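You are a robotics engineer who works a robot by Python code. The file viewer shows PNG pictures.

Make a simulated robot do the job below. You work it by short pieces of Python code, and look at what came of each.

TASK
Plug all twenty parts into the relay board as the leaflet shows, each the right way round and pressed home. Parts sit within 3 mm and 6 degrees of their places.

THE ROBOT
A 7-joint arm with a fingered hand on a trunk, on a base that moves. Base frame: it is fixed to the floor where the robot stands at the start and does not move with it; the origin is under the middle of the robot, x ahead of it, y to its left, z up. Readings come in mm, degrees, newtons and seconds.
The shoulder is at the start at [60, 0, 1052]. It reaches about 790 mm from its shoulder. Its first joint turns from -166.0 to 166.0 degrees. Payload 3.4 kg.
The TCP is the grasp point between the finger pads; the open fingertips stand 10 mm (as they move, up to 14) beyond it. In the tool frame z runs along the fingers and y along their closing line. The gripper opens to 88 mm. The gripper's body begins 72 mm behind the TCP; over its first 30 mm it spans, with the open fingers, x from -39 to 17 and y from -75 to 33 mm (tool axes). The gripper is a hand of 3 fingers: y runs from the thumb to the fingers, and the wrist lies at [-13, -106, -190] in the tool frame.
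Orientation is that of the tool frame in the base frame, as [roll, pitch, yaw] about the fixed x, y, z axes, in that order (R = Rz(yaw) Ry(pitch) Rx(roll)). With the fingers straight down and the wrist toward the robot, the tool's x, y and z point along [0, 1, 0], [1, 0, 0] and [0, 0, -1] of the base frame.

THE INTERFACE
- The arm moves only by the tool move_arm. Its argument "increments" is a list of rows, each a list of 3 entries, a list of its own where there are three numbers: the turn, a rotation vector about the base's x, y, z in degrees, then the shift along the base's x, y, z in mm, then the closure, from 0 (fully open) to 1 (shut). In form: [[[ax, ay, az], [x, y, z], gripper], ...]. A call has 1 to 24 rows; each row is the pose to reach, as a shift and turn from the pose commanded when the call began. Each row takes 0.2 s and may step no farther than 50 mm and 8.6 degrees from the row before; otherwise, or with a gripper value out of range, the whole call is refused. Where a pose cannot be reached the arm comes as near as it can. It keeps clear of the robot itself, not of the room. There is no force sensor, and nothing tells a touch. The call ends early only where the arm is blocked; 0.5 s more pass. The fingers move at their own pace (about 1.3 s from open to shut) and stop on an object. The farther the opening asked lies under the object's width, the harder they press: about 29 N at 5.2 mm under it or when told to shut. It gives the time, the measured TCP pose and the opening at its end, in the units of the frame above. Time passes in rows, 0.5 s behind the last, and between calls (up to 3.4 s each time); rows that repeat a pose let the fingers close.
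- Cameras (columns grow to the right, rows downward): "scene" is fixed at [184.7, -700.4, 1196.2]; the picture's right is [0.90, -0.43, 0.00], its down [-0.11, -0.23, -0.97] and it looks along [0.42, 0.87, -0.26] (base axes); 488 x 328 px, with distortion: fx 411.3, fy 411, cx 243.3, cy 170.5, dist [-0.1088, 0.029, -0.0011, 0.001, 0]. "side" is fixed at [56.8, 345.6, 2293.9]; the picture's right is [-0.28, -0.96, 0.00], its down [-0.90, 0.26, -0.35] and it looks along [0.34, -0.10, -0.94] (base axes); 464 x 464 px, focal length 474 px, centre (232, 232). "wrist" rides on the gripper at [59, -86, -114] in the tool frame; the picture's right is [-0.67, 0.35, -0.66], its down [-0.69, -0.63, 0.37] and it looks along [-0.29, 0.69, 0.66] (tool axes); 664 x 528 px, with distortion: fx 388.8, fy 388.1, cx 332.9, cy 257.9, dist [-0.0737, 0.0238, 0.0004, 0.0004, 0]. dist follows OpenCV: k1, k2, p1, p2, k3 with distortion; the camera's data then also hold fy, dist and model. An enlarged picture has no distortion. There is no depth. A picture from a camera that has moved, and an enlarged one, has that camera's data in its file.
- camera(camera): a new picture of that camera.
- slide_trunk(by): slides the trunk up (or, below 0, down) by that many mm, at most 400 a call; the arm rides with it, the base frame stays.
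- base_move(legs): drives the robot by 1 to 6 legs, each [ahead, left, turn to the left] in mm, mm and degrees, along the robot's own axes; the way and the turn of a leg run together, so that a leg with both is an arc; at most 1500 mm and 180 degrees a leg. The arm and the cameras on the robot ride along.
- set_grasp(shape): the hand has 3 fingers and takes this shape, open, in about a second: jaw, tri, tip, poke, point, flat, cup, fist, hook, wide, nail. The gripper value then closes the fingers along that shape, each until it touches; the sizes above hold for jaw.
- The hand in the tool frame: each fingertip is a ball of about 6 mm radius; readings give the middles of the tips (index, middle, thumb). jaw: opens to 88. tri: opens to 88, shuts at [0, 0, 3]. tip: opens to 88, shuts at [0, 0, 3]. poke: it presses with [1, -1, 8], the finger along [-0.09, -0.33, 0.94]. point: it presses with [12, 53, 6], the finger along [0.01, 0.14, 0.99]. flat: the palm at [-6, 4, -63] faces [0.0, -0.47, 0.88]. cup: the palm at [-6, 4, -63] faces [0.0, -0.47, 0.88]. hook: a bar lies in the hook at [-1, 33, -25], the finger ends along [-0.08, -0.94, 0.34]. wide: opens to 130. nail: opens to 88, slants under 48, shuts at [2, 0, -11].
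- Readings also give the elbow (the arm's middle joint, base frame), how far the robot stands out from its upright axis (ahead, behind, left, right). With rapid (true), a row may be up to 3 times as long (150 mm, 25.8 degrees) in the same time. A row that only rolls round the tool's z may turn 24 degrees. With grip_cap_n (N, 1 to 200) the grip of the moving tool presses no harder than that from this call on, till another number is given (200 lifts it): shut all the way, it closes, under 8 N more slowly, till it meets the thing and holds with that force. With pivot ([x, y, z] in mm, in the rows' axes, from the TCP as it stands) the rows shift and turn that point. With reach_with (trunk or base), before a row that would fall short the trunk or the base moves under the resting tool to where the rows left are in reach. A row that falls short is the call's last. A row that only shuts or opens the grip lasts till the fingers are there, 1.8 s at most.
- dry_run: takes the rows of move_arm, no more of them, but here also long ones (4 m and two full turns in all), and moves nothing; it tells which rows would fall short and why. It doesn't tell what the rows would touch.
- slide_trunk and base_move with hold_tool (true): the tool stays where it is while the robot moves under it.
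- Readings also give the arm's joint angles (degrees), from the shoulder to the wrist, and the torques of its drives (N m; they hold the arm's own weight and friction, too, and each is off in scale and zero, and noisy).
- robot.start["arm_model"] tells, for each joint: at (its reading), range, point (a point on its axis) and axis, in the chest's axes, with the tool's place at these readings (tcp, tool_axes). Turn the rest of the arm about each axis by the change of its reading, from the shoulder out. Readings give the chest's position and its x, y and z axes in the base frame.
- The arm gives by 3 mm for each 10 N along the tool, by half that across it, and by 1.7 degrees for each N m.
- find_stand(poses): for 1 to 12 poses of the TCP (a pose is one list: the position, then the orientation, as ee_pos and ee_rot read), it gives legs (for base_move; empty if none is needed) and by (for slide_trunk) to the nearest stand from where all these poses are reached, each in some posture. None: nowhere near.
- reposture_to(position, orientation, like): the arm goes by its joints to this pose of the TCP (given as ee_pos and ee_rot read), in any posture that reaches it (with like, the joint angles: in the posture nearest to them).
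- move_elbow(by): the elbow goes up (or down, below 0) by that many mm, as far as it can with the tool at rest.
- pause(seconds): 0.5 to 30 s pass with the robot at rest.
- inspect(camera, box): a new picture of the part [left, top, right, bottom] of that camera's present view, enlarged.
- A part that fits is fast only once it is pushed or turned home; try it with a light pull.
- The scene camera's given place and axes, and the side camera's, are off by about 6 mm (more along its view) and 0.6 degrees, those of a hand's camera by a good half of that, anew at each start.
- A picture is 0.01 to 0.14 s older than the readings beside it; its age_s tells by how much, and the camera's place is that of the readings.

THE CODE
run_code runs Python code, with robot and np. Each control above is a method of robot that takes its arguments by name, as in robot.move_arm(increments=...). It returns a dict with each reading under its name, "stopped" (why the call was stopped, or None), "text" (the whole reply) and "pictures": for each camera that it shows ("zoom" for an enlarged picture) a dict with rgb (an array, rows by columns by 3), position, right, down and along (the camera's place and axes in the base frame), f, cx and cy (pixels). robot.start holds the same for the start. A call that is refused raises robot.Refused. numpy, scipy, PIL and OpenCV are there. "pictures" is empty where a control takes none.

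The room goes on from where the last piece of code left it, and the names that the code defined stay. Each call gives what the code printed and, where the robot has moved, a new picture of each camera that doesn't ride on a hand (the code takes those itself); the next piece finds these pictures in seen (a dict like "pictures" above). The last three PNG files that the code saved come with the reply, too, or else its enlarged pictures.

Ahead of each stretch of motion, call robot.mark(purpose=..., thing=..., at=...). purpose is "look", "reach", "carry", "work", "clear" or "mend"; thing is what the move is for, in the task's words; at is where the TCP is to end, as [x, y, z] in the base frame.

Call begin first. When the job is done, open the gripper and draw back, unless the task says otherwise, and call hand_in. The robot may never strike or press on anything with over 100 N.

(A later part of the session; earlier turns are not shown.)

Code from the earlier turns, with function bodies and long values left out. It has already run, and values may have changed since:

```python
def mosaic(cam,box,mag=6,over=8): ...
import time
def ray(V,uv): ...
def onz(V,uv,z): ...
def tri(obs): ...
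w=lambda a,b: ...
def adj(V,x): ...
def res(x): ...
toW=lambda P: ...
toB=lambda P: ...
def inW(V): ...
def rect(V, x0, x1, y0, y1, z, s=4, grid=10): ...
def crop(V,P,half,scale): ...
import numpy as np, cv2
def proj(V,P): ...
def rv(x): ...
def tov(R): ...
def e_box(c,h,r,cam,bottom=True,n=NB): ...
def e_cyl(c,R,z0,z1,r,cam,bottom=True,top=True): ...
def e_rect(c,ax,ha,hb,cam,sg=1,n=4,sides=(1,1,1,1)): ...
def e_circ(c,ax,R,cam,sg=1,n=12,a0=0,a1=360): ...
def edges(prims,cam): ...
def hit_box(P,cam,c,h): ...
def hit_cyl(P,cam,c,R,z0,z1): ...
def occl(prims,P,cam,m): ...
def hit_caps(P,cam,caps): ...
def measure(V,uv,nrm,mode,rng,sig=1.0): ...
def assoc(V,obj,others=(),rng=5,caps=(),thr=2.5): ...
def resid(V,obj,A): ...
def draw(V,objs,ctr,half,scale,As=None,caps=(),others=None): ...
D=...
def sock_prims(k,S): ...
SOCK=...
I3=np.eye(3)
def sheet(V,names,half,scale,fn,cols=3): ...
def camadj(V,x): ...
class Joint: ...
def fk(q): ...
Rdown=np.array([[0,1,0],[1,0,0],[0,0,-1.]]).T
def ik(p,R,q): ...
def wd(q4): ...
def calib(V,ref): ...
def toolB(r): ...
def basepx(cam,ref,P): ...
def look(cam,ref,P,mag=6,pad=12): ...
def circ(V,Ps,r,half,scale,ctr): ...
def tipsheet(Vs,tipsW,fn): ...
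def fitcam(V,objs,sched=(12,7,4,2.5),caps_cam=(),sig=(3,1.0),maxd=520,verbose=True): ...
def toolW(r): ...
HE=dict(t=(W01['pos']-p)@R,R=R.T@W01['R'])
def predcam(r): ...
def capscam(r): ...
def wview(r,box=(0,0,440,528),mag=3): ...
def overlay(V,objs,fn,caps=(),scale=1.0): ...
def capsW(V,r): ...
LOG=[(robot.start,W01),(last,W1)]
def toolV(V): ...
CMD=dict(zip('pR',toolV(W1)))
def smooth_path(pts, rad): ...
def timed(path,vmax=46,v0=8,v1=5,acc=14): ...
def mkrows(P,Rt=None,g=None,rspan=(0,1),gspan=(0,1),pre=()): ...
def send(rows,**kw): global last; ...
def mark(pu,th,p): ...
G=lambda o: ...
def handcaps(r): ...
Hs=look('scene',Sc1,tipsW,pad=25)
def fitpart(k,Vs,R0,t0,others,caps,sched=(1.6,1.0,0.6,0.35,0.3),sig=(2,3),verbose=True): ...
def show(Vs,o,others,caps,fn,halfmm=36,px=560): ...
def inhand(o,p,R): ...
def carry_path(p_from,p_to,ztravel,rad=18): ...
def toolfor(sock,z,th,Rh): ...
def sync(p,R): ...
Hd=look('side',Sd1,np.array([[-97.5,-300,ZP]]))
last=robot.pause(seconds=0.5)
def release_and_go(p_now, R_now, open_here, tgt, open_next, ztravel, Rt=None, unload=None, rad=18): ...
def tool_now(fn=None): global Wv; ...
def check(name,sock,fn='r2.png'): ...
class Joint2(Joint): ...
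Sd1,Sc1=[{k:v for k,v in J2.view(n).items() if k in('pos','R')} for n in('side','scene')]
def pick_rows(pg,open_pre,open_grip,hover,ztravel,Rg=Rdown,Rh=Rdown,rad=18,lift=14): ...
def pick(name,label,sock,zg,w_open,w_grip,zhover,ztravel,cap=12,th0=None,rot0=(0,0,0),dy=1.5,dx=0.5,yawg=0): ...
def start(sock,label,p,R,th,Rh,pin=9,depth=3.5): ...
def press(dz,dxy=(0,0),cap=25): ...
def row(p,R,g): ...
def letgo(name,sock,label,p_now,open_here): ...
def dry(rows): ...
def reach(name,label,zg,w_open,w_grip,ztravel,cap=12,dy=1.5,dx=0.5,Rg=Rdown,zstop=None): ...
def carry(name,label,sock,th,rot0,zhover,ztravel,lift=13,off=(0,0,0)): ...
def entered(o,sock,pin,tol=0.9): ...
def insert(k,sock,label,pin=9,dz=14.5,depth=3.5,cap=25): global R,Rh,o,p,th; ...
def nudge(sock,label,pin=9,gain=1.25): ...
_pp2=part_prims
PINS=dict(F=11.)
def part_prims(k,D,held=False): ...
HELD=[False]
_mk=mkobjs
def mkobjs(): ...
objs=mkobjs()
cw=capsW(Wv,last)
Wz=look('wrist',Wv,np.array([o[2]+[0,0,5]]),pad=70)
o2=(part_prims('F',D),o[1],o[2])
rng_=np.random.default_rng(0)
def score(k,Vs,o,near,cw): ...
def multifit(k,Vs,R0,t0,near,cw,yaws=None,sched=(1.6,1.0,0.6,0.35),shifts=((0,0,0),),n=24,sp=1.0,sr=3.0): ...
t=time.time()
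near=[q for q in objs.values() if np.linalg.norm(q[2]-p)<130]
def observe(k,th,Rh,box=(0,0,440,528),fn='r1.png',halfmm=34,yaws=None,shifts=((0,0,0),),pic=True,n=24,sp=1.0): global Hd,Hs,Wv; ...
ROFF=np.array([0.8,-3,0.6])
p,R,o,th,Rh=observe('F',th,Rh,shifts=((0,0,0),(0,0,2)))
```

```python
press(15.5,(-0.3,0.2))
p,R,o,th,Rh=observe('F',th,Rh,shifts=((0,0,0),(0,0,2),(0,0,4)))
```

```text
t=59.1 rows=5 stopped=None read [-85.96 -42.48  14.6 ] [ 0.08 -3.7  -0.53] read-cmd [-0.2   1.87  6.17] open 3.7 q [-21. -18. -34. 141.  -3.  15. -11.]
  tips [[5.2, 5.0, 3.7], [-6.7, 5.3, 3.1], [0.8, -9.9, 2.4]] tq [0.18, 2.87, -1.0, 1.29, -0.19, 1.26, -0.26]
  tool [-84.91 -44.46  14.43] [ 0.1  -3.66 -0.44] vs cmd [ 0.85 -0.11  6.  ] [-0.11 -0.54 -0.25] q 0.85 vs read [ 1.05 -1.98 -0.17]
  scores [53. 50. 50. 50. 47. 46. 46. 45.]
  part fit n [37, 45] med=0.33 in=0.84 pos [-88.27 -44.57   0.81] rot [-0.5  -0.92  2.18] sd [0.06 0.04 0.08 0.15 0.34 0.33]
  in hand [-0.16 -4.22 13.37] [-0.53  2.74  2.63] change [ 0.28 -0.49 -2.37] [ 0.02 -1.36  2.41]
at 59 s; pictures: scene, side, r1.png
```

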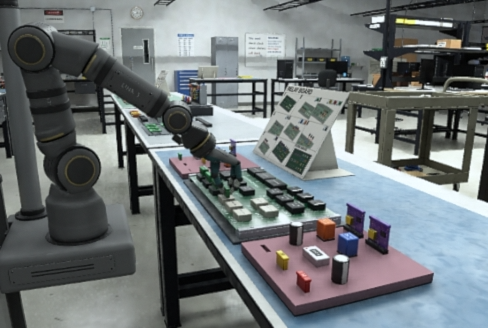

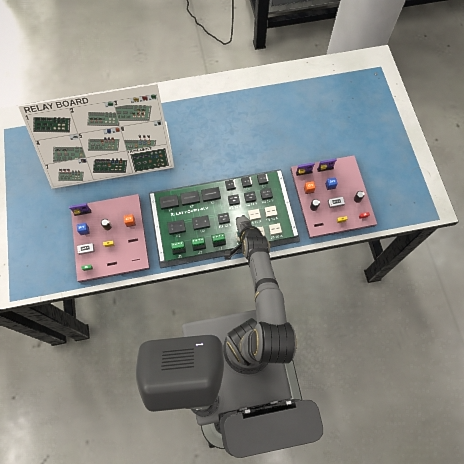

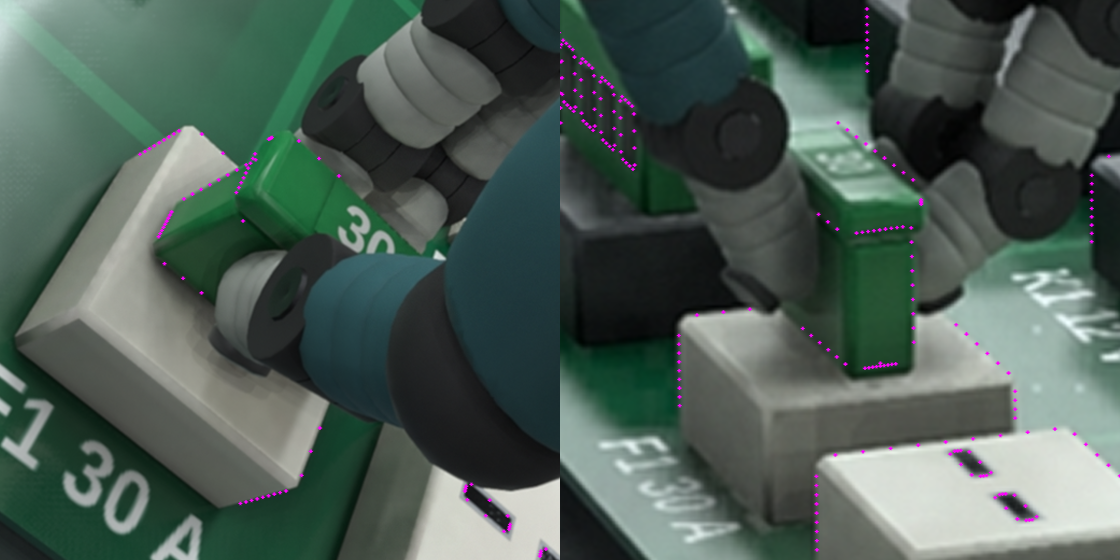

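```python
def seated(k,sock,fn='r1.png'):
    global o,th,Rh
    cw=capsW(Wv,last);t0=np.array([*SOCK[sock],-0.5]);near=[q for q in objs.values() if np.linalg.norm(q[2]-t0)<200]
    HELD[0]=False
    o,_=multifit(k,[Wv,Hs],I3,t0,near,cw,shifts=[(0,0,z) for z in(0,0.8,1.6,2.5,3.5,5)],n=18,sp=0.2,sr=0.6,sched=(1.0,0.6,0.35));HELD[0]=True
    th,Rh=inhand(o,p,R);print('  seat off',o[2]-t0,'in hand',th);show([Wv,Hs],o,near,cw,fn,34 if k!='X' else 48,560);return o[2][2]
seated('F','F1')
```

```text
scores [51. 51. 51. 50. 50. 50. 45. 43.]
  part fit n [32, 44] med=0.34 in=0.86 pos [-88.56 -44.42   1.02] rot [0.27 0.93 2.45] sd [0.06 0.04 0.09 0.15 0.36 0.33]
  seat off [-0.56  0.58  1.52] in hand [-0.01 -4.5  13.15]
at 59 s; pictures: r1.png
```

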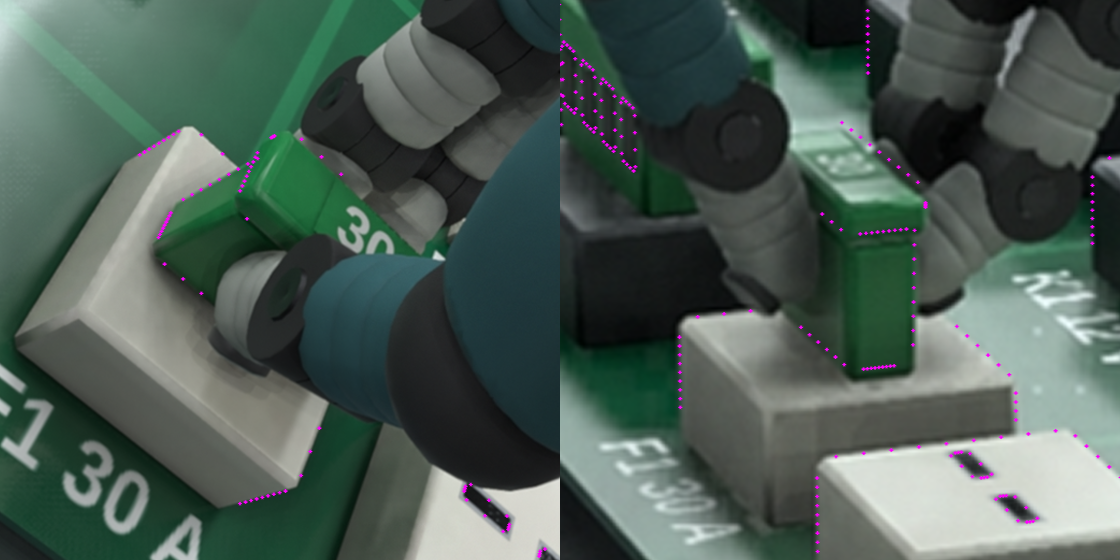

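```python
p,R,o,th,Rh=observe('F',th,Rh,pic=False,n=2)
seated('F','F1')
HELD[0]=False;oh=(part_prims('F',D),I3,np.array([-88,-45,-0.5]));HELD[0]=True
Wz=look('wrist',Wv,np.array([oh[2]+[0,0,8]]),pad=55)
show([Wz,Hs],oh,list(objs.values()),capsW(Wv,last),'r2.png',24,800)
```

```text
tool [-84.91 -44.47  14.43] [ 0.1  -3.66 -0.44] vs cmd [ 0.84 -0.12  6.  ] [-0.11 -0.54 -0.25] q 0.85 vs read [ 1.05 -1.99 -0.17]
  scores [54. 50.]
  part fit n [35, 39] med=0.16 in=0.89 pos [-87.99 -44.85  -0.01] rot [-0.39 -0.45  0.58] sd [0.07 0.04 0.1  0.14 0.31 0.32]
  in hand [-0.44 -3.99 14.21] [-0.47  3.21  1.03] change [-0.43  0.51  1.06] [-0.76 -1.4  -1.82]
  scores [55. 55. 55. 55. 51. 51. 51. 50.]
  part fit n [35, 39] med=0.17 in=0.89 pos [-87.99 -44.86  -0.01] rot [-0.39 -0.46  0.55] sd [0.07 0.04 0.1  0.14 0.31 0.32]
  seat off [0.01 0.14 0.49] in hand [-0.44 -3.98 14.21]
at 59 s; pictures: r1.png, r2.png
```

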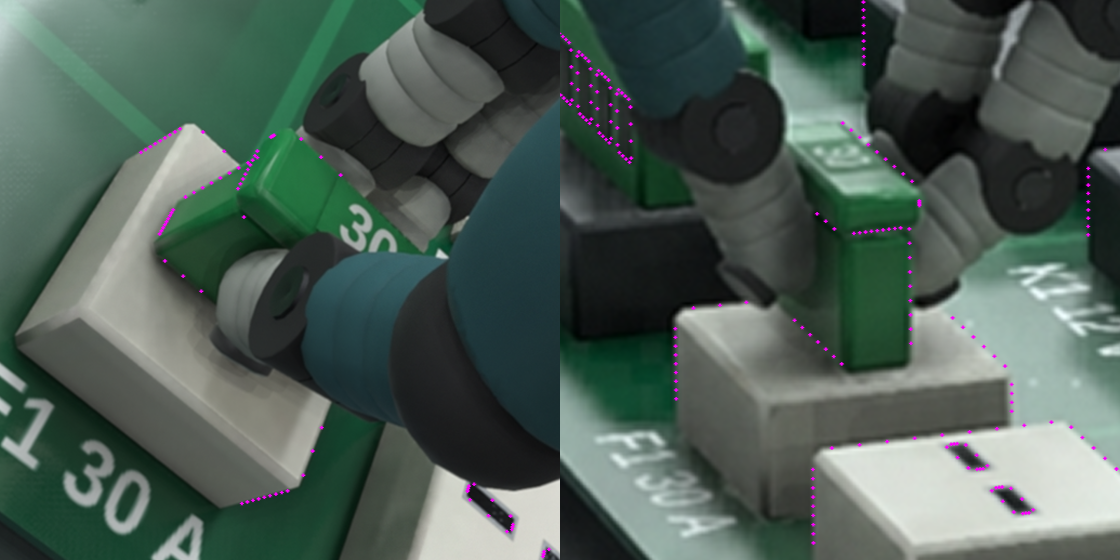

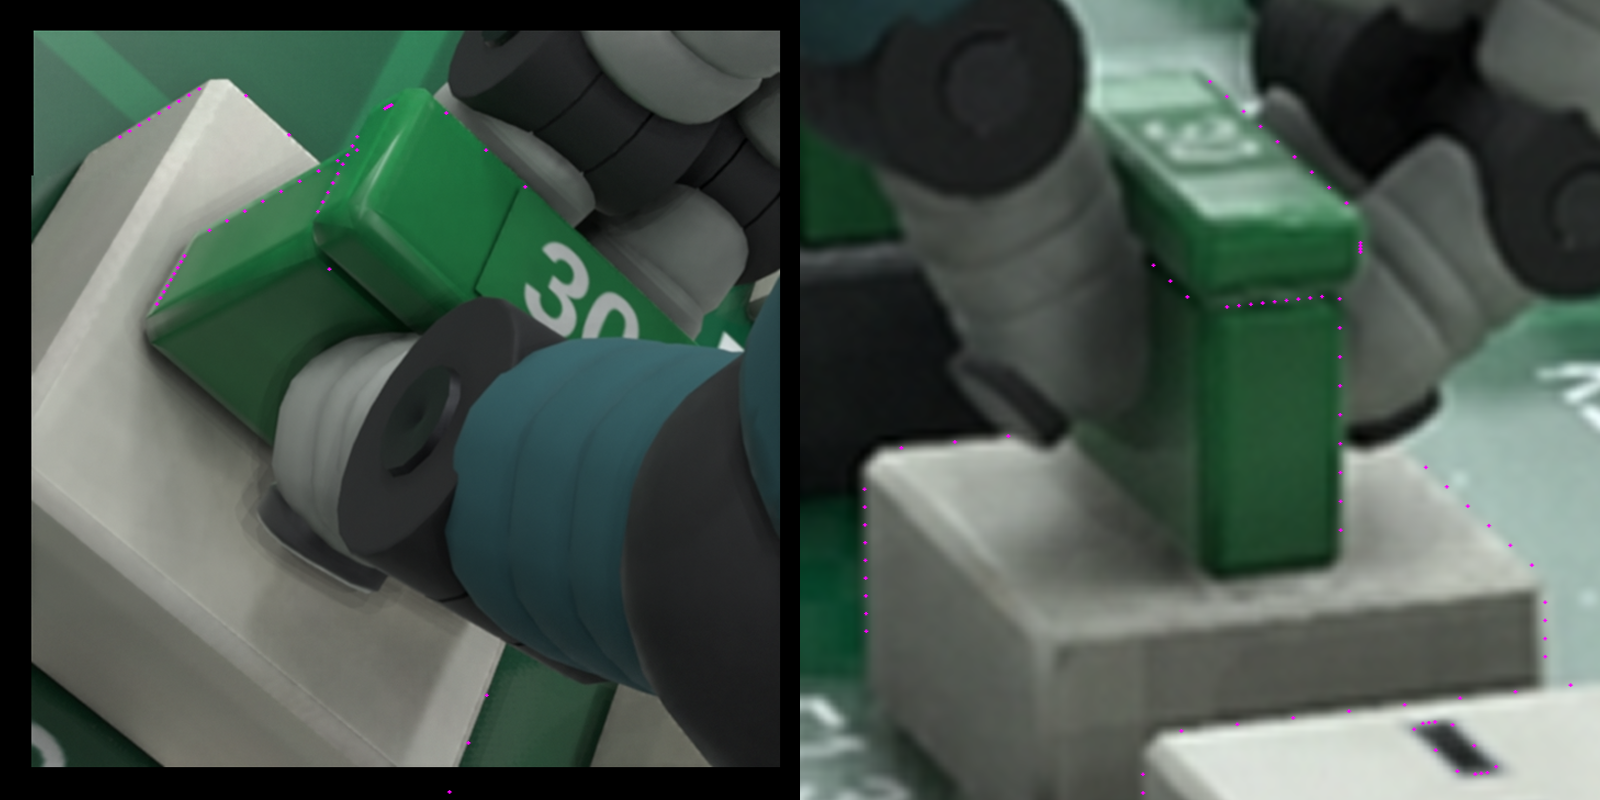

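```python
def assoc(V,obj,others=(),rng=5,caps=(),thr=2.5):
    prims,R,t=obj;cam=(V['pos']-t)@R;P,T,ok,md=edges(prims,cam)
    ok=ok&~occl(prims,P,cam,-0.25);Pw=P@R.T+t
    for pr,R2,t2 in others:
        if pr is prims: continue
        under=np.linalg.norm((t2-t)[:2])<8 and abs(t2[2])<1e-6   # the socket below the part
        ok&=~occl(pr,(Pw-t2)@R2+([0,0,1.3] if under else 0),(V['pos']-t2)@R2,0.6)
    if len(caps): ok&=~hit_caps(Pw,V['pos'],caps)
    ok&=((Pw-V['pos'])@V['R'][:,2])>20
    uv=proj(V,Pw);H,W=V['rgb'].shape[:2];ok&=(uv[:,0]>12)&(uv[:,0]<W-12)&(uv[:,1]>12)&(uv[:,1]<H-12)
    idx=np.where(ok)[0]
    if len(idx)==0: return None
    uv=uv[idx];d=proj(V,Pw[idx]+0.1*T[idx]@R.T)-uv;d/=np.linalg.norm(d,axis=1)[:,None];nrm=np.stack([-d[:,1],d[:,0]],1)
    mode=md[idx].astype(float)
    if (mode!=0).any():
        ctr=np.concatenate([np.tile(np.asarray(p[1],float) if len(p[1])==3 else np.zeros(3),(len(edges([p],cam)[0]),1)) for p in prims])[idx]
        mode*=np.sign(((proj(V,ctr@R.T+t)-uv)*nrm).sum(1))
    off,st=measure(V,uv,nrm,mode,rng);k=st>thr
    if k.sum()==0: return None
    return dict(idx=idx[k],uv=(uv+nrm*off[:,None])[k],n=nrm[k],w=np.clip(st[k]/8,0.3,1),tot=len(idx))
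seated('F','F1')
press(2.0)
p,R,o,th,Rh=observe('F',th,Rh,pic=False,n=2);seated('F','F1')
```

```text
scores [63. 63. 63. 63. 63. 63. 51. 51.]
  part fit n [36, 50] med=0.26 in=0.88 pos [-87.73 -45.05  -0.59] rot [-0.32 -0.47 -0.94] sd [0.06 0.03 0.07 0.16 0.33 0.29]
  seat off [ 0.27 -0.05 -0.09] in hand [-0.64 -3.77 14.81]
t=59.7 rows=2 stopped=None read [-85.77 -42.36  14.2 ] [ 0.08 -3.6  -0.53] read-cmd [-0.01  1.99  7.77] open 3.4 q [-22. -18. -34. 141.  -3.  14. -12.]
  tips [[5.2, 5.0, 3.7], [-6.7, 5.3, 3.1], [0.8, -9.9, 2.4]] tq [0.02, 4.11, -1.04, 2.27, -0.2, 1.45, -0.3]
  tool [-84.86 -44.49  14.07] [ 0.14 -3.74 -0.45] vs cmd [ 0.9  -0.14  7.65] [-0.07 -0.63 -0.26] q 0.84 vs read [ 0.91 -2.13 -0.13]
  scores [64. 43.]
  part fit n [34, 50] med=0.20 in=0.90 pos [-87.73 -45.08  -0.52] rot [-0.41 -0.54 -0.84] sd [0.06 0.03 0.07 0.16 0.32 0.28]
  in hand [-0.65 -3.81 14.38] [-0.58  3.2  -0.38] change [-0.01 -0.04 -0.43] [-0.13  0.02  0.12]
  scores [63. 63. 63. 63. 63. 51. 49. 49.]
  part fit n [34, 49] med=0.21 in=0.89 pos [-87.72 -45.08  -0.52] rot [-0.41 -0.55 -0.84] sd [0.06 0.03 0.07 0.16 0.32 0.28]
  seat off [ 0.28 -0.08 -0.02] in hand [-0.65 -3.81 14.38]
at 60 s; pictures: scene, side, r1.png
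```

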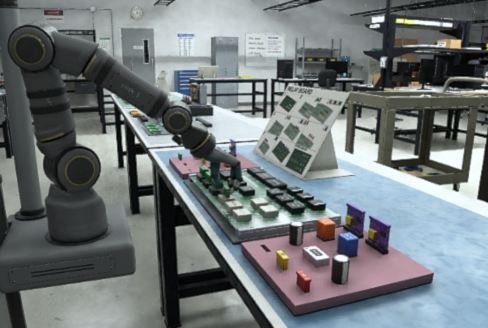

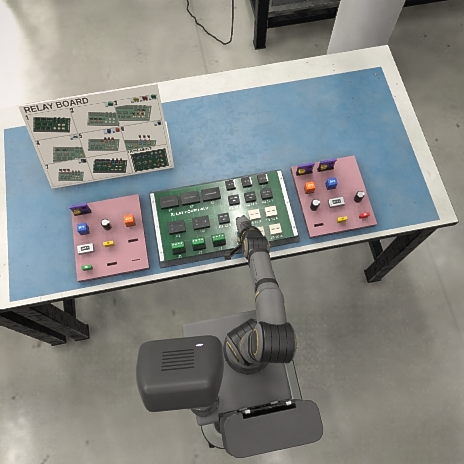

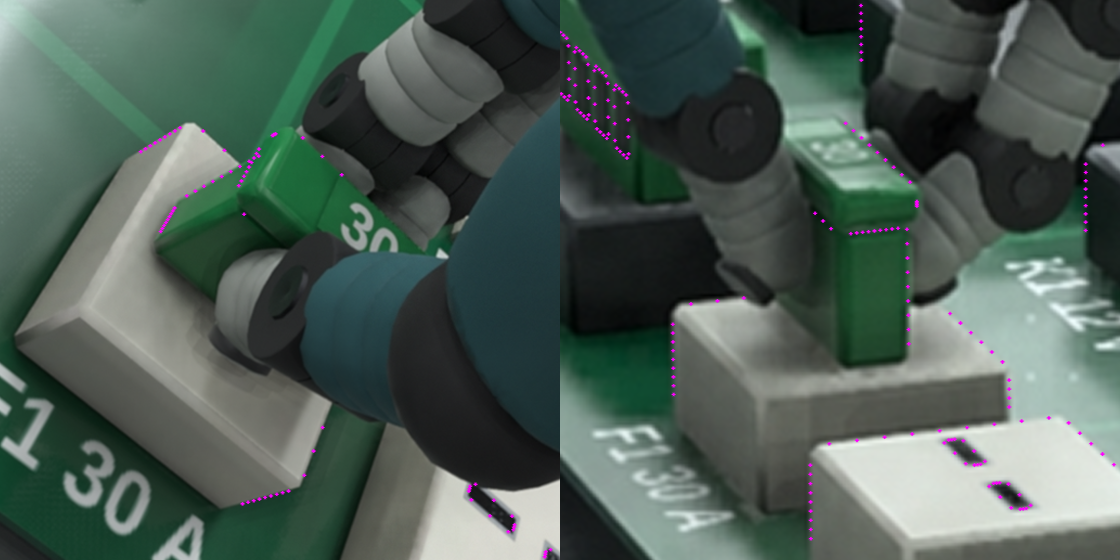

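```python
def insert(k,sock,label,pin=9,dz=14.5,depth=3.5,cap=25,auto=True):
    global p,R,o,th,Rh
    start(sock,label,p,R,th,Rh,pin,depth)
    p,R,o,th,Rh=observe(k,th,Rh,shifts=((0,0,0),(0,0,2)),fn='r1.png')
    if not entered(o,sock,pin): return False
    return finish(k,sock,pin,dz,cap)
def finish(k,sock,pin,dz,cap=25):
    global p,R,o,th,Rh
    e=(p-CMD['p'])[:2];top=o[1]@[0,0,th[2]+pin];dxy=np.clip(-e*0.3-top[:2]*0.5,-0.7,0.7)
    press(dz,dxy,cap)
    p,R,o,th,Rh=observe(k,th,Rh,pic=False,n=1);z=seated(k,sock,'r3.png');return z<-0.2
letgo('F30a','F1','30 A fuse',p,25)
reach('F20L','20 A fuse for F4',18.2,27,1,48,dy=0,dx=1.8)
check('F30a','F1')
th,Rh=carry('F20L','20 A fuse','F4',(-0.8,-3.0,16.3),(0,2.5,0),15,50,off=(0,0,-0.8))
p,R,o,th,Rh=observe('F',th,Rh)
```

```text
t=61.3 rows=3 stopped=None read [-86.14 -40.39  12.5 ] [ 0.09 -3.2  -0.53] read-cmd [-1.28  4.1  -1.27] open 26.1 q [-22. -18. -34. 141.  -3.  15. -11.]
t=66.0 rows=16 stopped=None read [-32.43 377.68  -4.7 ] [-0.   -0.4  -0.33] read-cmd [-1.73  2.68 -2.57] open 2.5 q [-31.  35.  28.  84. -59.  53.  84.]
  tips [[5.9, 8.8, 3.3], [-10.0, 7.6, 3.5], [0.3, -7.9, 2.8]]
  part fit n [79, 77] med=0.30 in=0.90 pos [-88.01 -45.23  -0.63] rot [-0.78 -0.31  0.78] sd [0.05 0.05 0.06 0.26 0.33 0.23]
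  F30a in F1: off [-0.01 -0.23 -0.39] [-0.78 -0.31  0.78]
t=69.9 rows=17 stopped=None read [-22.06 -96.35  29.1 ] [-0.   -2.5  -0.03] read-cmd [ 0.66  2.85 -1.52] open 2.6 q [  6.   0. -16. 122.  36.  24. -50.]
  tips [[6.4, 7.9, 2.5], [-10.0, 7.6, 3.5], [0.3, -7.9, 2.8]]
  tool [-21.96 -99.97  29.65] [ 0.14 -2.72  0.  ] vs cmd [ 0.76 -0.77 -0.97] [ 0.14 -0.22  0.  ] q 0.81 vs read [ 0.1  -3.62  0.55]
  scores [138. 137. 133. 110.  91.  86.  81.  79.]
  part fit n [79, 103] med=0.38 in=0.81 pos [ -22.39 -100.14   13.5 ] rot [ 1.07  2.13 -3.64] sd [0.04 0.02 0.04 0.09 0.1  0.15]
  in hand [-0.21 -1.19 16.11] [ 0.85  4.85 -3.67] change [ 0.59  1.81 -0.19] [ 0.77  2.35 -3.69]
at 70 s; pictures: scene, side, r2.png, r1.png
```

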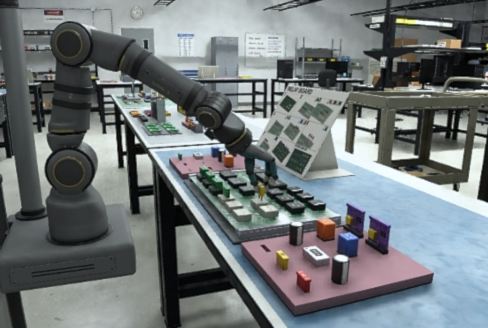

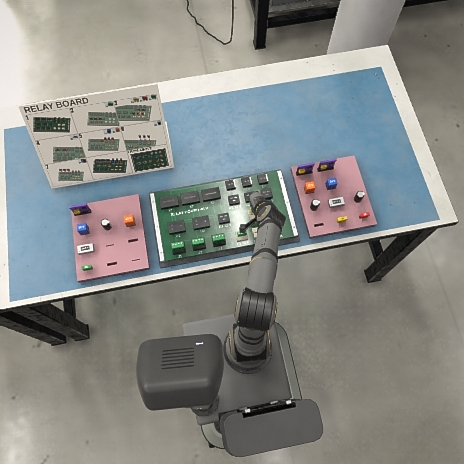

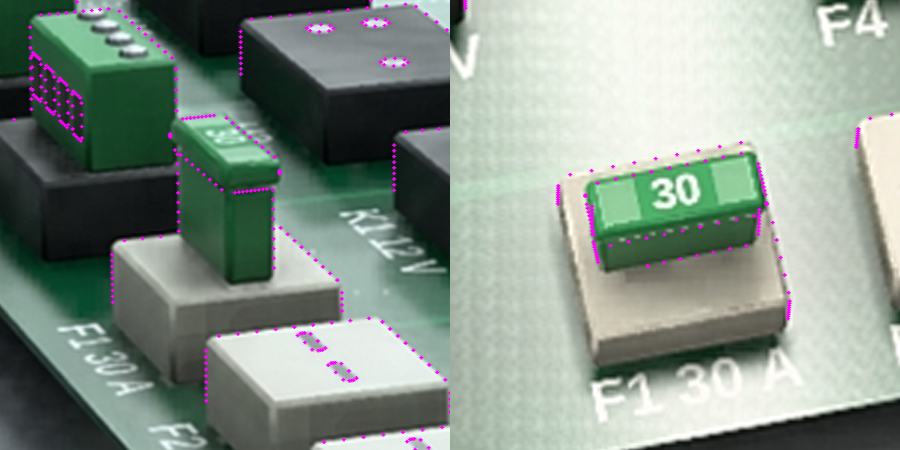

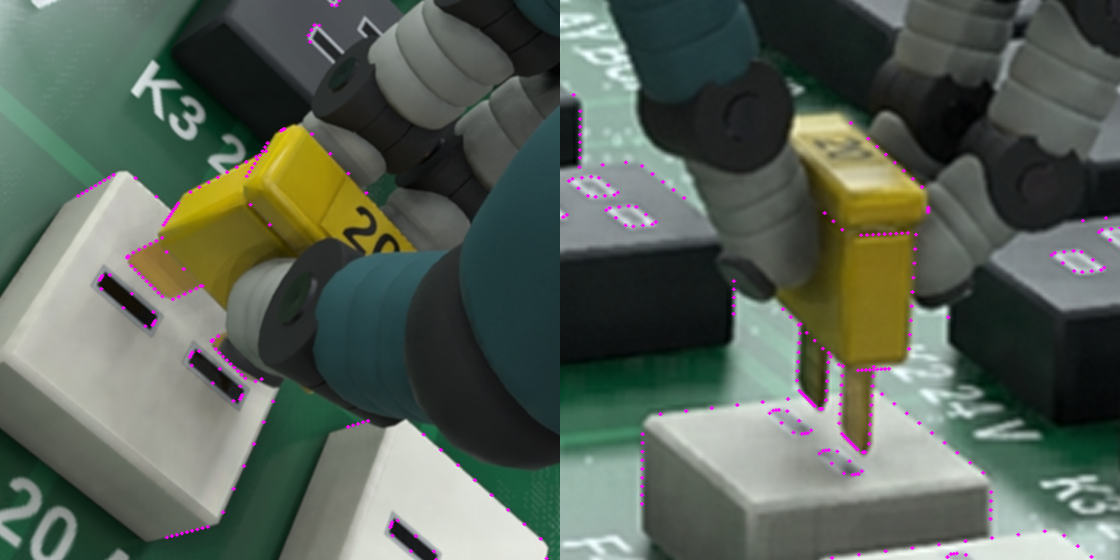

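```python
print(insert('F','F4','20 A fuse',11,16.0))
```

```text
t=71.4 rows=6 stopped=None read [-26.18 -97.5   23.8 ] [-0.76 -4.82  3.3 ] read-cmd [-0.98  2.02  0.15] open 2.6 q [  6.   0. -17. 124.  46.  24. -65.]
  tool [-25.31 -99.92  24.56] [-0.76 -5.    3.49] vs cmd [-0.11 -0.4   0.91] [ 0.1  -0.15 -0.18] q 0.84 vs read [ 0.87 -2.42  0.76]
  scores [94. 94. 93. 93. 93. 93. 93. 93.]
  part fit n [60, 76] med=0.38 in=0.76 pos [-25.32 -99.94   9.96] rot [ 0.49 -1.74  0.69] sd [0.05 0.03 0.06 0.08 0.12 0.24]
  in hand [ 0.21 -1.27 14.54] [ 1.23  3.23 -2.83] change [ 0.42 -0.08 -1.57] [ 0.36 -1.63  0.81]
  tip off [0.02 0.15] z 9.96 rot [ 0.49 -1.74  0.69] NOT IN
False
at 71 s; pictures: scene, side, r1.png
```

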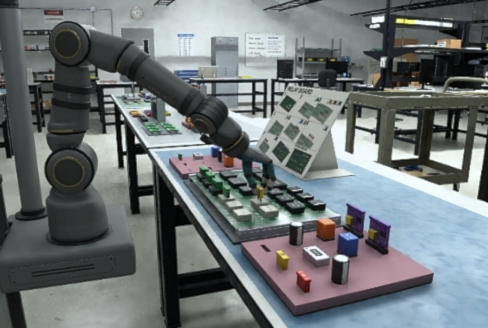

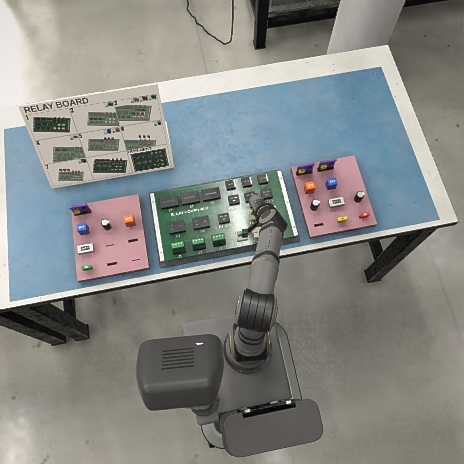

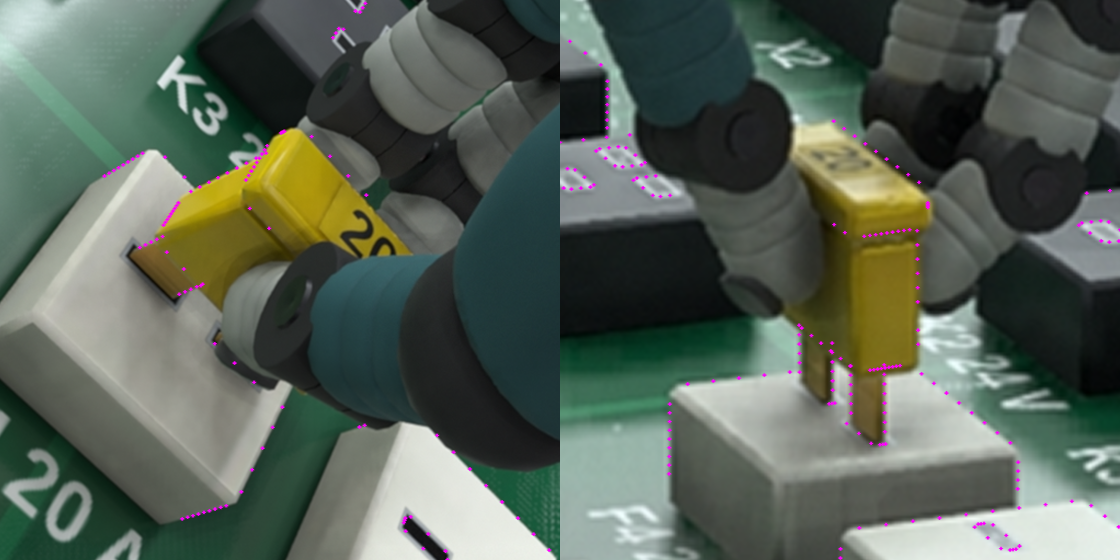

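```python
print(finish('F','F4',11,16.0))
```

```text
t=72.7 rows=5 stopped=None read [-25.69 -97.36  12.6 ] [-0.86 -5.03  3.21] read-cmd [-0.91  1.93  4.95] open 2.8 q [  6.   1. -17. 125.  51.  22. -70.]
  tips [[5.2, 8.6, 2.5], [-7.2, 8.0, 2.6], [2.0, -7.4, 2.6]] tq [-0.43, 0.66, 0.54, 0.98, -0.3, 0.51, -0.19]
  tool [ -24.96 -100.08   13.75] [-0.85 -5.25  3.37] vs cmd [-0.19 -0.8   6.1 ] [ 0.03 -0.41 -0.3 ] q 0.84 vs read [ 0.72 -2.72  1.15]
  scores [64.]
  part fit n [34, 50] med=0.23 in=0.82 pos [ -24.97 -100.1    -0.64] rot [-0.36 -0.23 -0.47] sd [0.05 0.03 0.06 0.16 0.28 0.28]
  in hand [ 0.24 -1.32 14.33] [ 0.46  5.04 -3.82] change [ 0.03 -0.04 -0.21] [-0.75  1.83 -0.95]
  scores [64. 64. 64. 64. 64. 64. 50. 50.]
  part fit n [35, 49] med=0.23 in=0.81 pos [ -24.96 -100.1    -0.65] rot [-0.38 -0.26 -0.45] sd [0.05 0.03 0.06 0.16 0.28 0.28]
  seat off [ 0.04 -0.1  -0.15] in hand [ 0.24 -1.31 14.33]
True
at 73 s; pictures: scene, side, r3.png
```

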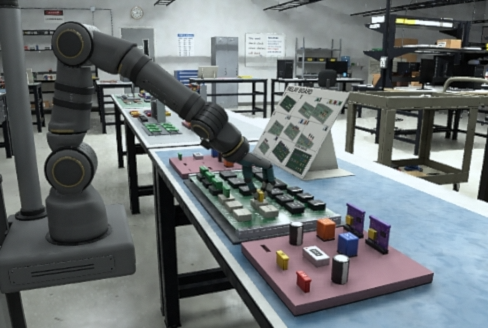

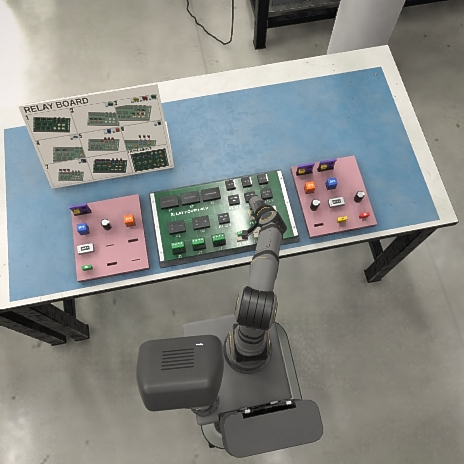

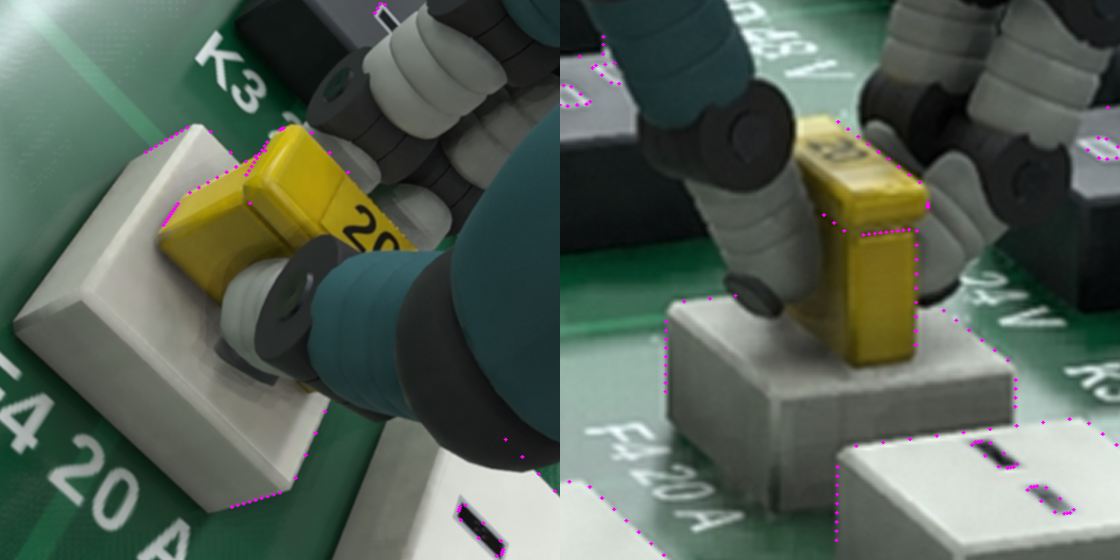

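```python
letgo('F20L','F4','20 A fuse',p,25)
reach('F50','50 A fuse for F2',18.2,27,1,48,dy=1.5,dx=1.0)
check('F20L','F4')
th,Rh=carry('F50','50 A fuse','F2',(-0.6,-2.2,16.3),(0,3,-1),15,48,off=(0,0,0))
p,R,o,th,Rh=observe('F',th,Rh,sp=1.3)
```

```text
t=74.1 rows=3 stopped=None read [-26.17 -97.6   11.8 ] [-0.76 -4.73  3.5 ] read-cmd [-1.2   2.48 -1.65] open 24.7 q [  6.   1. -17. 125.  50.  22. -69.]
t=79.4 rows=14 stopped=None read [ -98.33 -445.08   -4.  ] [-0.1   0.2  -0.03] read-cmd [-1.83  3.42 -1.87] open 4.5 q [ 49.  48. -27.  61.  59.  68. -87.]
  tips [[4.8, 8.6, 3.6], [-9.4, 8.2, 2.6], [0.3, -8.2, 2.1]]
  part fit n [0, 72] med=0.29 in=0.79 pos [ -25.22 -100.33   -0.38] rot [-1.69  0.35 -0.32] sd [0.45 0.16 1.08 0.5  0.59 0.7 ]
  F20L in F4: off [-0.22 -0.33 -0.14] [-1.69  0.35 -0.32]
t=83.3 rows=14 stopped=None read [-89.32 -97.26  29.5 ] [-0.38 -2.7   0.78] read-cmd [-2.66  2.11 -1.89] open 3.7 q [ 12. -13. -14. 135.  34.  25. -54.]
  tips [[7.4, 6.9, 3.0], [-8.1, 8.2, 3.0], [0.3, -8.0, 2.2]]
  tool [-87.62 -98.83  30.85] [-0.29 -2.81  0.84] vs cmd [-0.96  0.53 -0.55] [-0.28  0.19 -0.17] q 0.88 vs read [ 1.7  -1.57  1.35]
  scores [95. 87. 84. 81. 80. 79. 78. 73.]
  part fit n [40, 103] med=0.52 in=0.73 pos [ -87.94 -101.55   13.81] rot [-3.39  2.23  3.22] sd [0.05 0.03 0.05 0.12 0.14 0.17]
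  in hand [-2.62 -1.19 17.02] [-3.    5.05  2.47] change [-2.02  1.01  0.72] [-2.89  2.08  3.55]
at 83 s; pictures: scene, side, r2.png, r1.png
```

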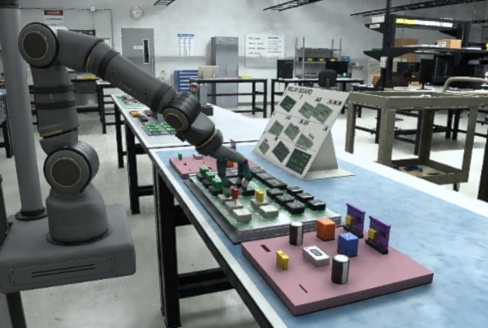

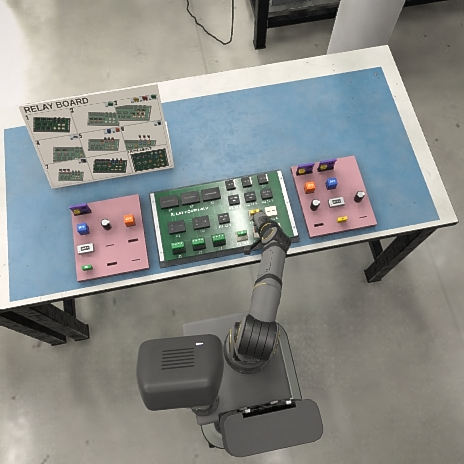

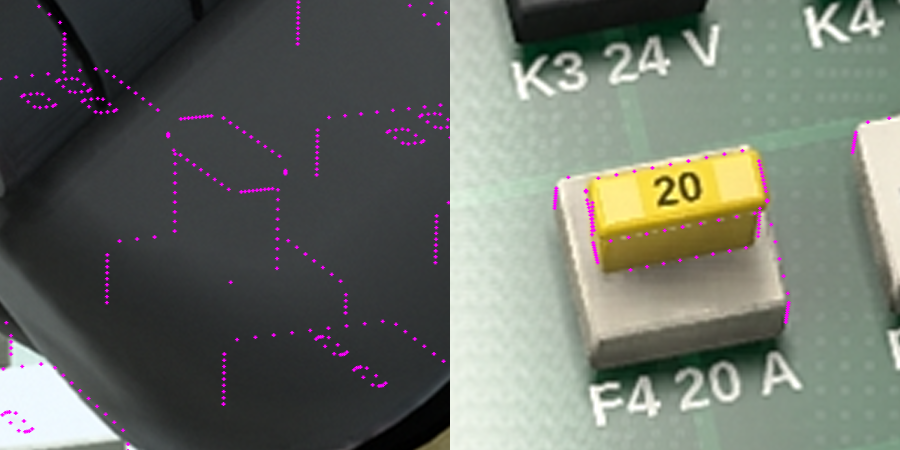

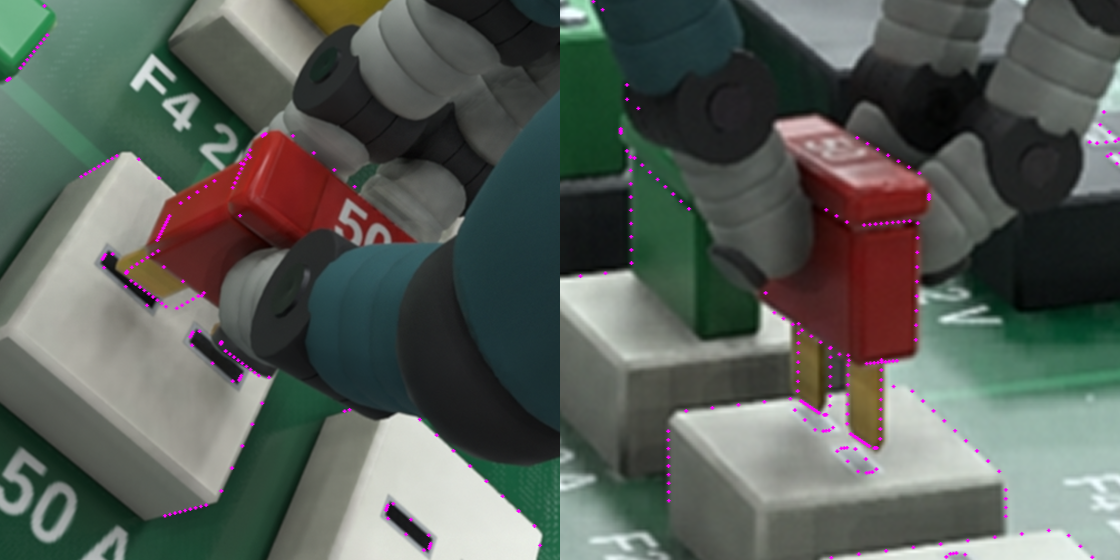

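```python
def refit(k,n=80,sp=1.2,sr=3.5,fn='r1.png',halfmm=26,px=800):
    global o,th,Rh
    cw=capsW(Wv,last);near=[q for q in objs.values() if np.linalg.norm(q[2]-o[2])<200]
    o,_=multifit(k,[Wv,Hs],o[1],o[2],near,cw,n=n,sp=sp,sr=sr);th,Rh=inhand(o,p,R);print('  in hand',th,tov(Rdown@Rh));show([Wv,Hs],o,near,cw,fn,halfmm,px)
refit('F')
```

```text
scores [126. 126. 126. 125. 125. 125. 124. 124.]
  part fit n [61, 107] med=0.42 in=0.85 pos [ -87.81 -100.14   13.57] rot [-1.53  1.02  6.46] sd [0.04 0.03 0.04 0.09 0.11 0.19]
  in hand [-1.21 -1.05 17.25] [-1.08  3.82  5.66]
at 83 s; pictures: r1.png
```

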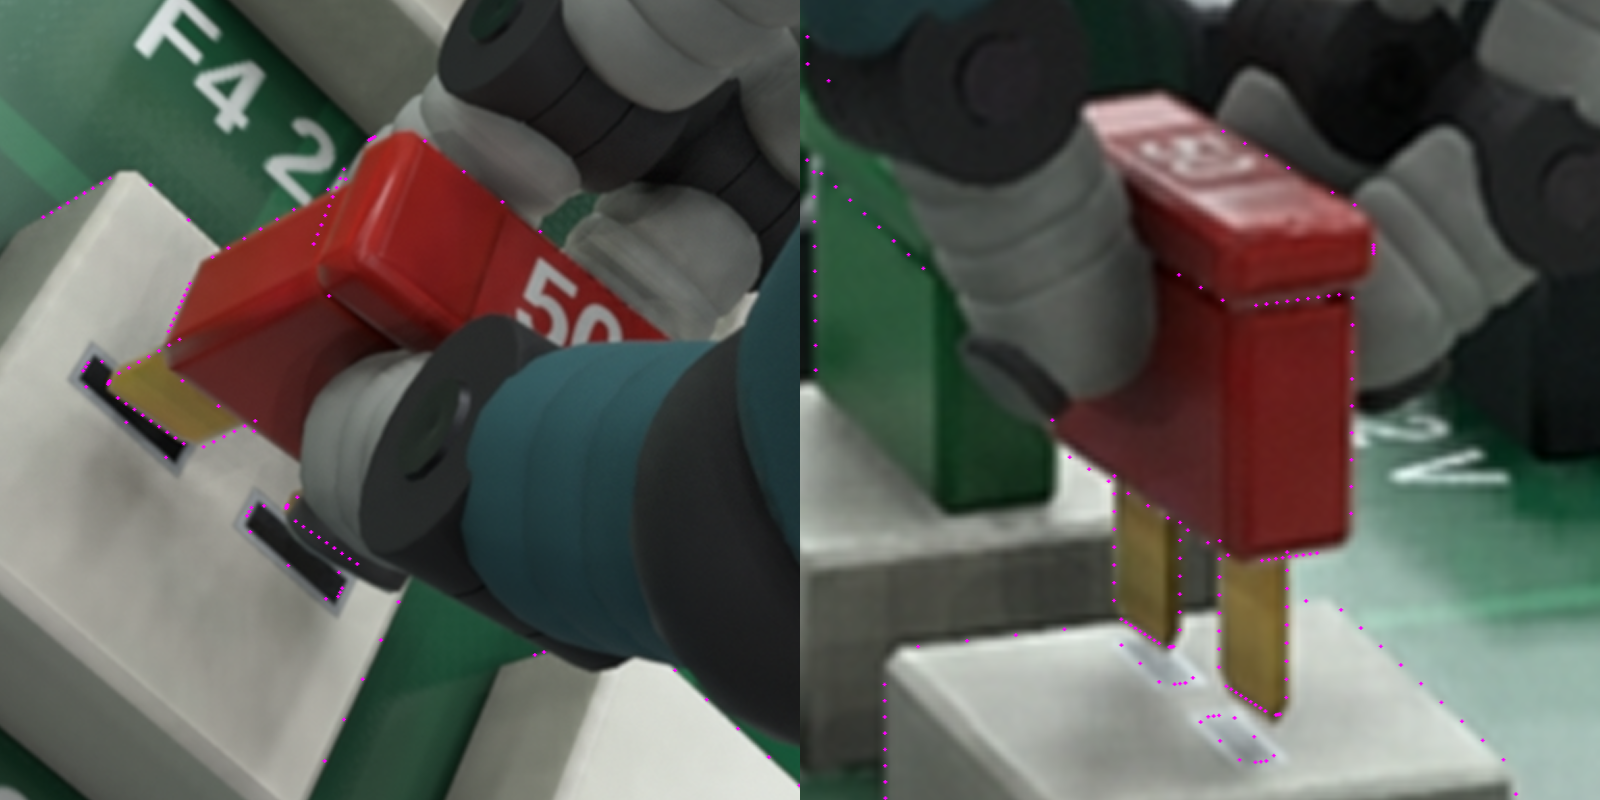

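```python
def multifit(k,Vs,R0,t0,near,cw,yaws=None,sched=(1.6,1.0,0.6,0.35),shifts=((0,0,0),),n=24,sp=1.0,sr=3.0):
    res=[];c=np.array([0,0,D[k+'_z']*0.6])
    def run(R0,t0,n,shifts,sp,sr):
        for i in range(n):
            a=rng_.normal(0,1,3)*[sr*0.8,sr*0.6,sr*1.2]*(i>=len(shifts));s=rng_.normal(0,sp,3)*(i>=len(shifts))+shifts[i%len(shifts)];Rr=rv(a)@R0
            try: o,q=fitpart(k,Vs,Rr,t0+s+R0@c-Rr@c,near,cw,sched,verbose=False)
            except Exception as e: continue
            res.append((score(k,Vs,o,near,cw),o))
        res.sort(key=lambda z:-z[0])
    run(R0,t0,n*2 if n>2 else n,shifts,sp,sr)
    if n>2: run(res[0][1][1],res[0][1][2],n,((0,0,0),),sp*0.7,sr*0.7)
    print('  scores',np.round([z[0] for z in res[:8]]))
    return fitpart(k,Vs,res[0][1][1],res[0][1][2],near,cw,(0.5,0.35,0.3))
def entered(o,sock,pin,tol=0.8):
    tip=o[2]+o[1]@[0,0,-pin];e=tip[:2]-SOCK[sock];a=tov(o[1])
    ok=(o[2][2]<pin-1.3 and np.abs(e).max()<tol and np.abs(a).max()<3.5) or (o[2][2]<pin-0.8 and np.abs(e).max()<0.45 and np.abs(a).max()<2.2)
    print('  tip off',e,'z',round(o[2][2],2),'rot',a,'OK' if ok else 'NOT IN');return ok
print(insert('F','F2','50 A fuse',11,16.0))
```

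```text
t=84.9 rows=6 stopped=None read [-87.47 -96.6   26.8 ] [ 1.3  -4.17 -5.58] read-cmd [0.53 2.56 1.99] open 3.3 q [ 13. -14. -12. 137.  34.  21. -48.]
  tool [-87.79 -99.8   27.93] [ 1.34 -4.28 -5.51] vs cmd [ 0.21 -0.64  3.12] [ 0.24 -0.47  0.16] q 0.86 vs read [-0.32 -3.2   1.13]
  scores [118. 118. 118. 118. 118. 118. 118. 118.]
  part fit n [64, 98] med=0.39 in=0.81 pos [ -87.68 -101.17   11.35] rot [-0.16 -3.02 -8.94] sd [0.04 0.03 0.05 0.09 0.11 0.16]
  in hand [-1.8  -0.97 16.5 ] [-1.68  1.13 -3.39] change [-0.58  0.08 -0.75] [-0.77 -2.8  -9.  ]
  tip off [ 0.9  -1.24] z 11.35 rot [-0.16 -3.02 -8.94] NOT IN
False
at 85 s; pictures: scene, side, r1.png
```

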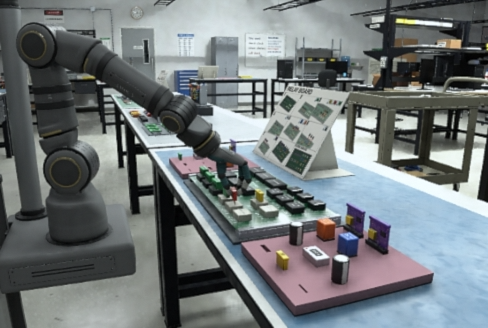

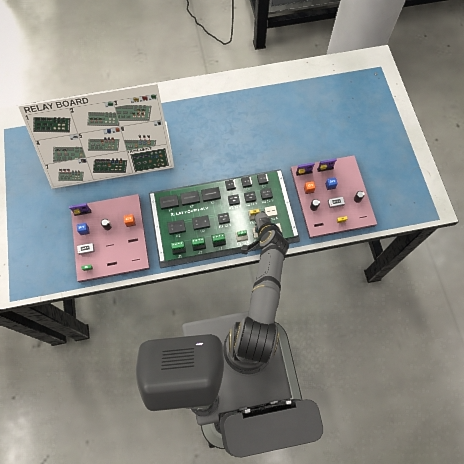

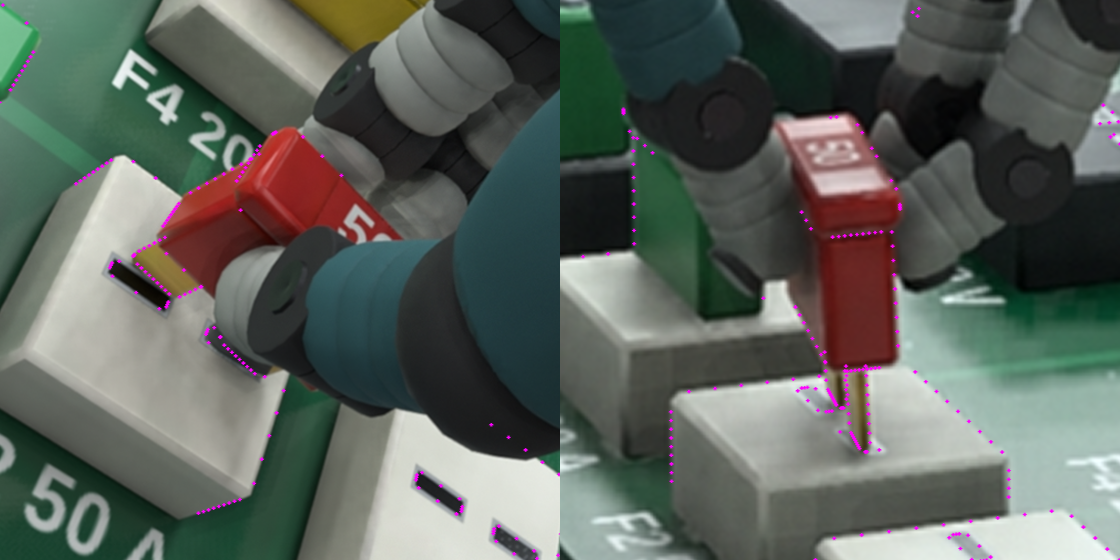

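```python
Rh_n=Rdown.T@rv([-1.2,2.5,-1.5]);th_n=np.array([-1.4,-1.0,16.9]);pt,Rt=toolfor('F2',12.8,th_n,Rh_n)
mark('mend','50 A fuse into F2',pt)
P=np.array([CMD['p']+[0,0,3],CMD['p']+[0,0,5],(CMD['p']+[0,0,5]+pt)/2,pt+[-0.1,0.3,0]])
r=send(mkrows(P,Rt,rspan=(0.25,1)),grip_cap_n=6);print(r['fingertips'])
p,R,o,th,Rh=observe('F',th,Rh)
```

```text
t=86.3 rows=4 stopped=None read [-87.84 -95.83  28.1 ] [ 1.53 -2.58  1.43] read-cmd [ 0.03  2.81 -1.65] open 3.3 q [ 11. -12. -16. 134.  37.  27. -58.]
[[4.6, 8.1, 4.0], [-9.0, 8.8, 3.1], [0.0, -9.3, 3.6]]
  tool [-87.68 -98.72  29.63] [ 1.54 -2.78  1.54] vs cmd [ 0.19 -0.08 -0.12] [ 0.34 -0.28  0.05] q 0.88 vs read [ 0.16 -2.88  1.53]
  scores [124. 123. 123. 123. 123. 123. 123. 123.]
  part fit n [62, 107] med=0.45 in=0.82 pos [ -87.86 -100.23   12.28] rot [-0.17 -0.31  1.73] sd [0.04 0.02 0.05 0.08 0.13 0.19]
  in hand [-1.96 -1.07 17.27] [-1.67  2.5   0.19] change [-0.16 -0.1   0.77] [0.09 1.41 3.56]
at 86 s; pictures: scene, side, r1.png
```

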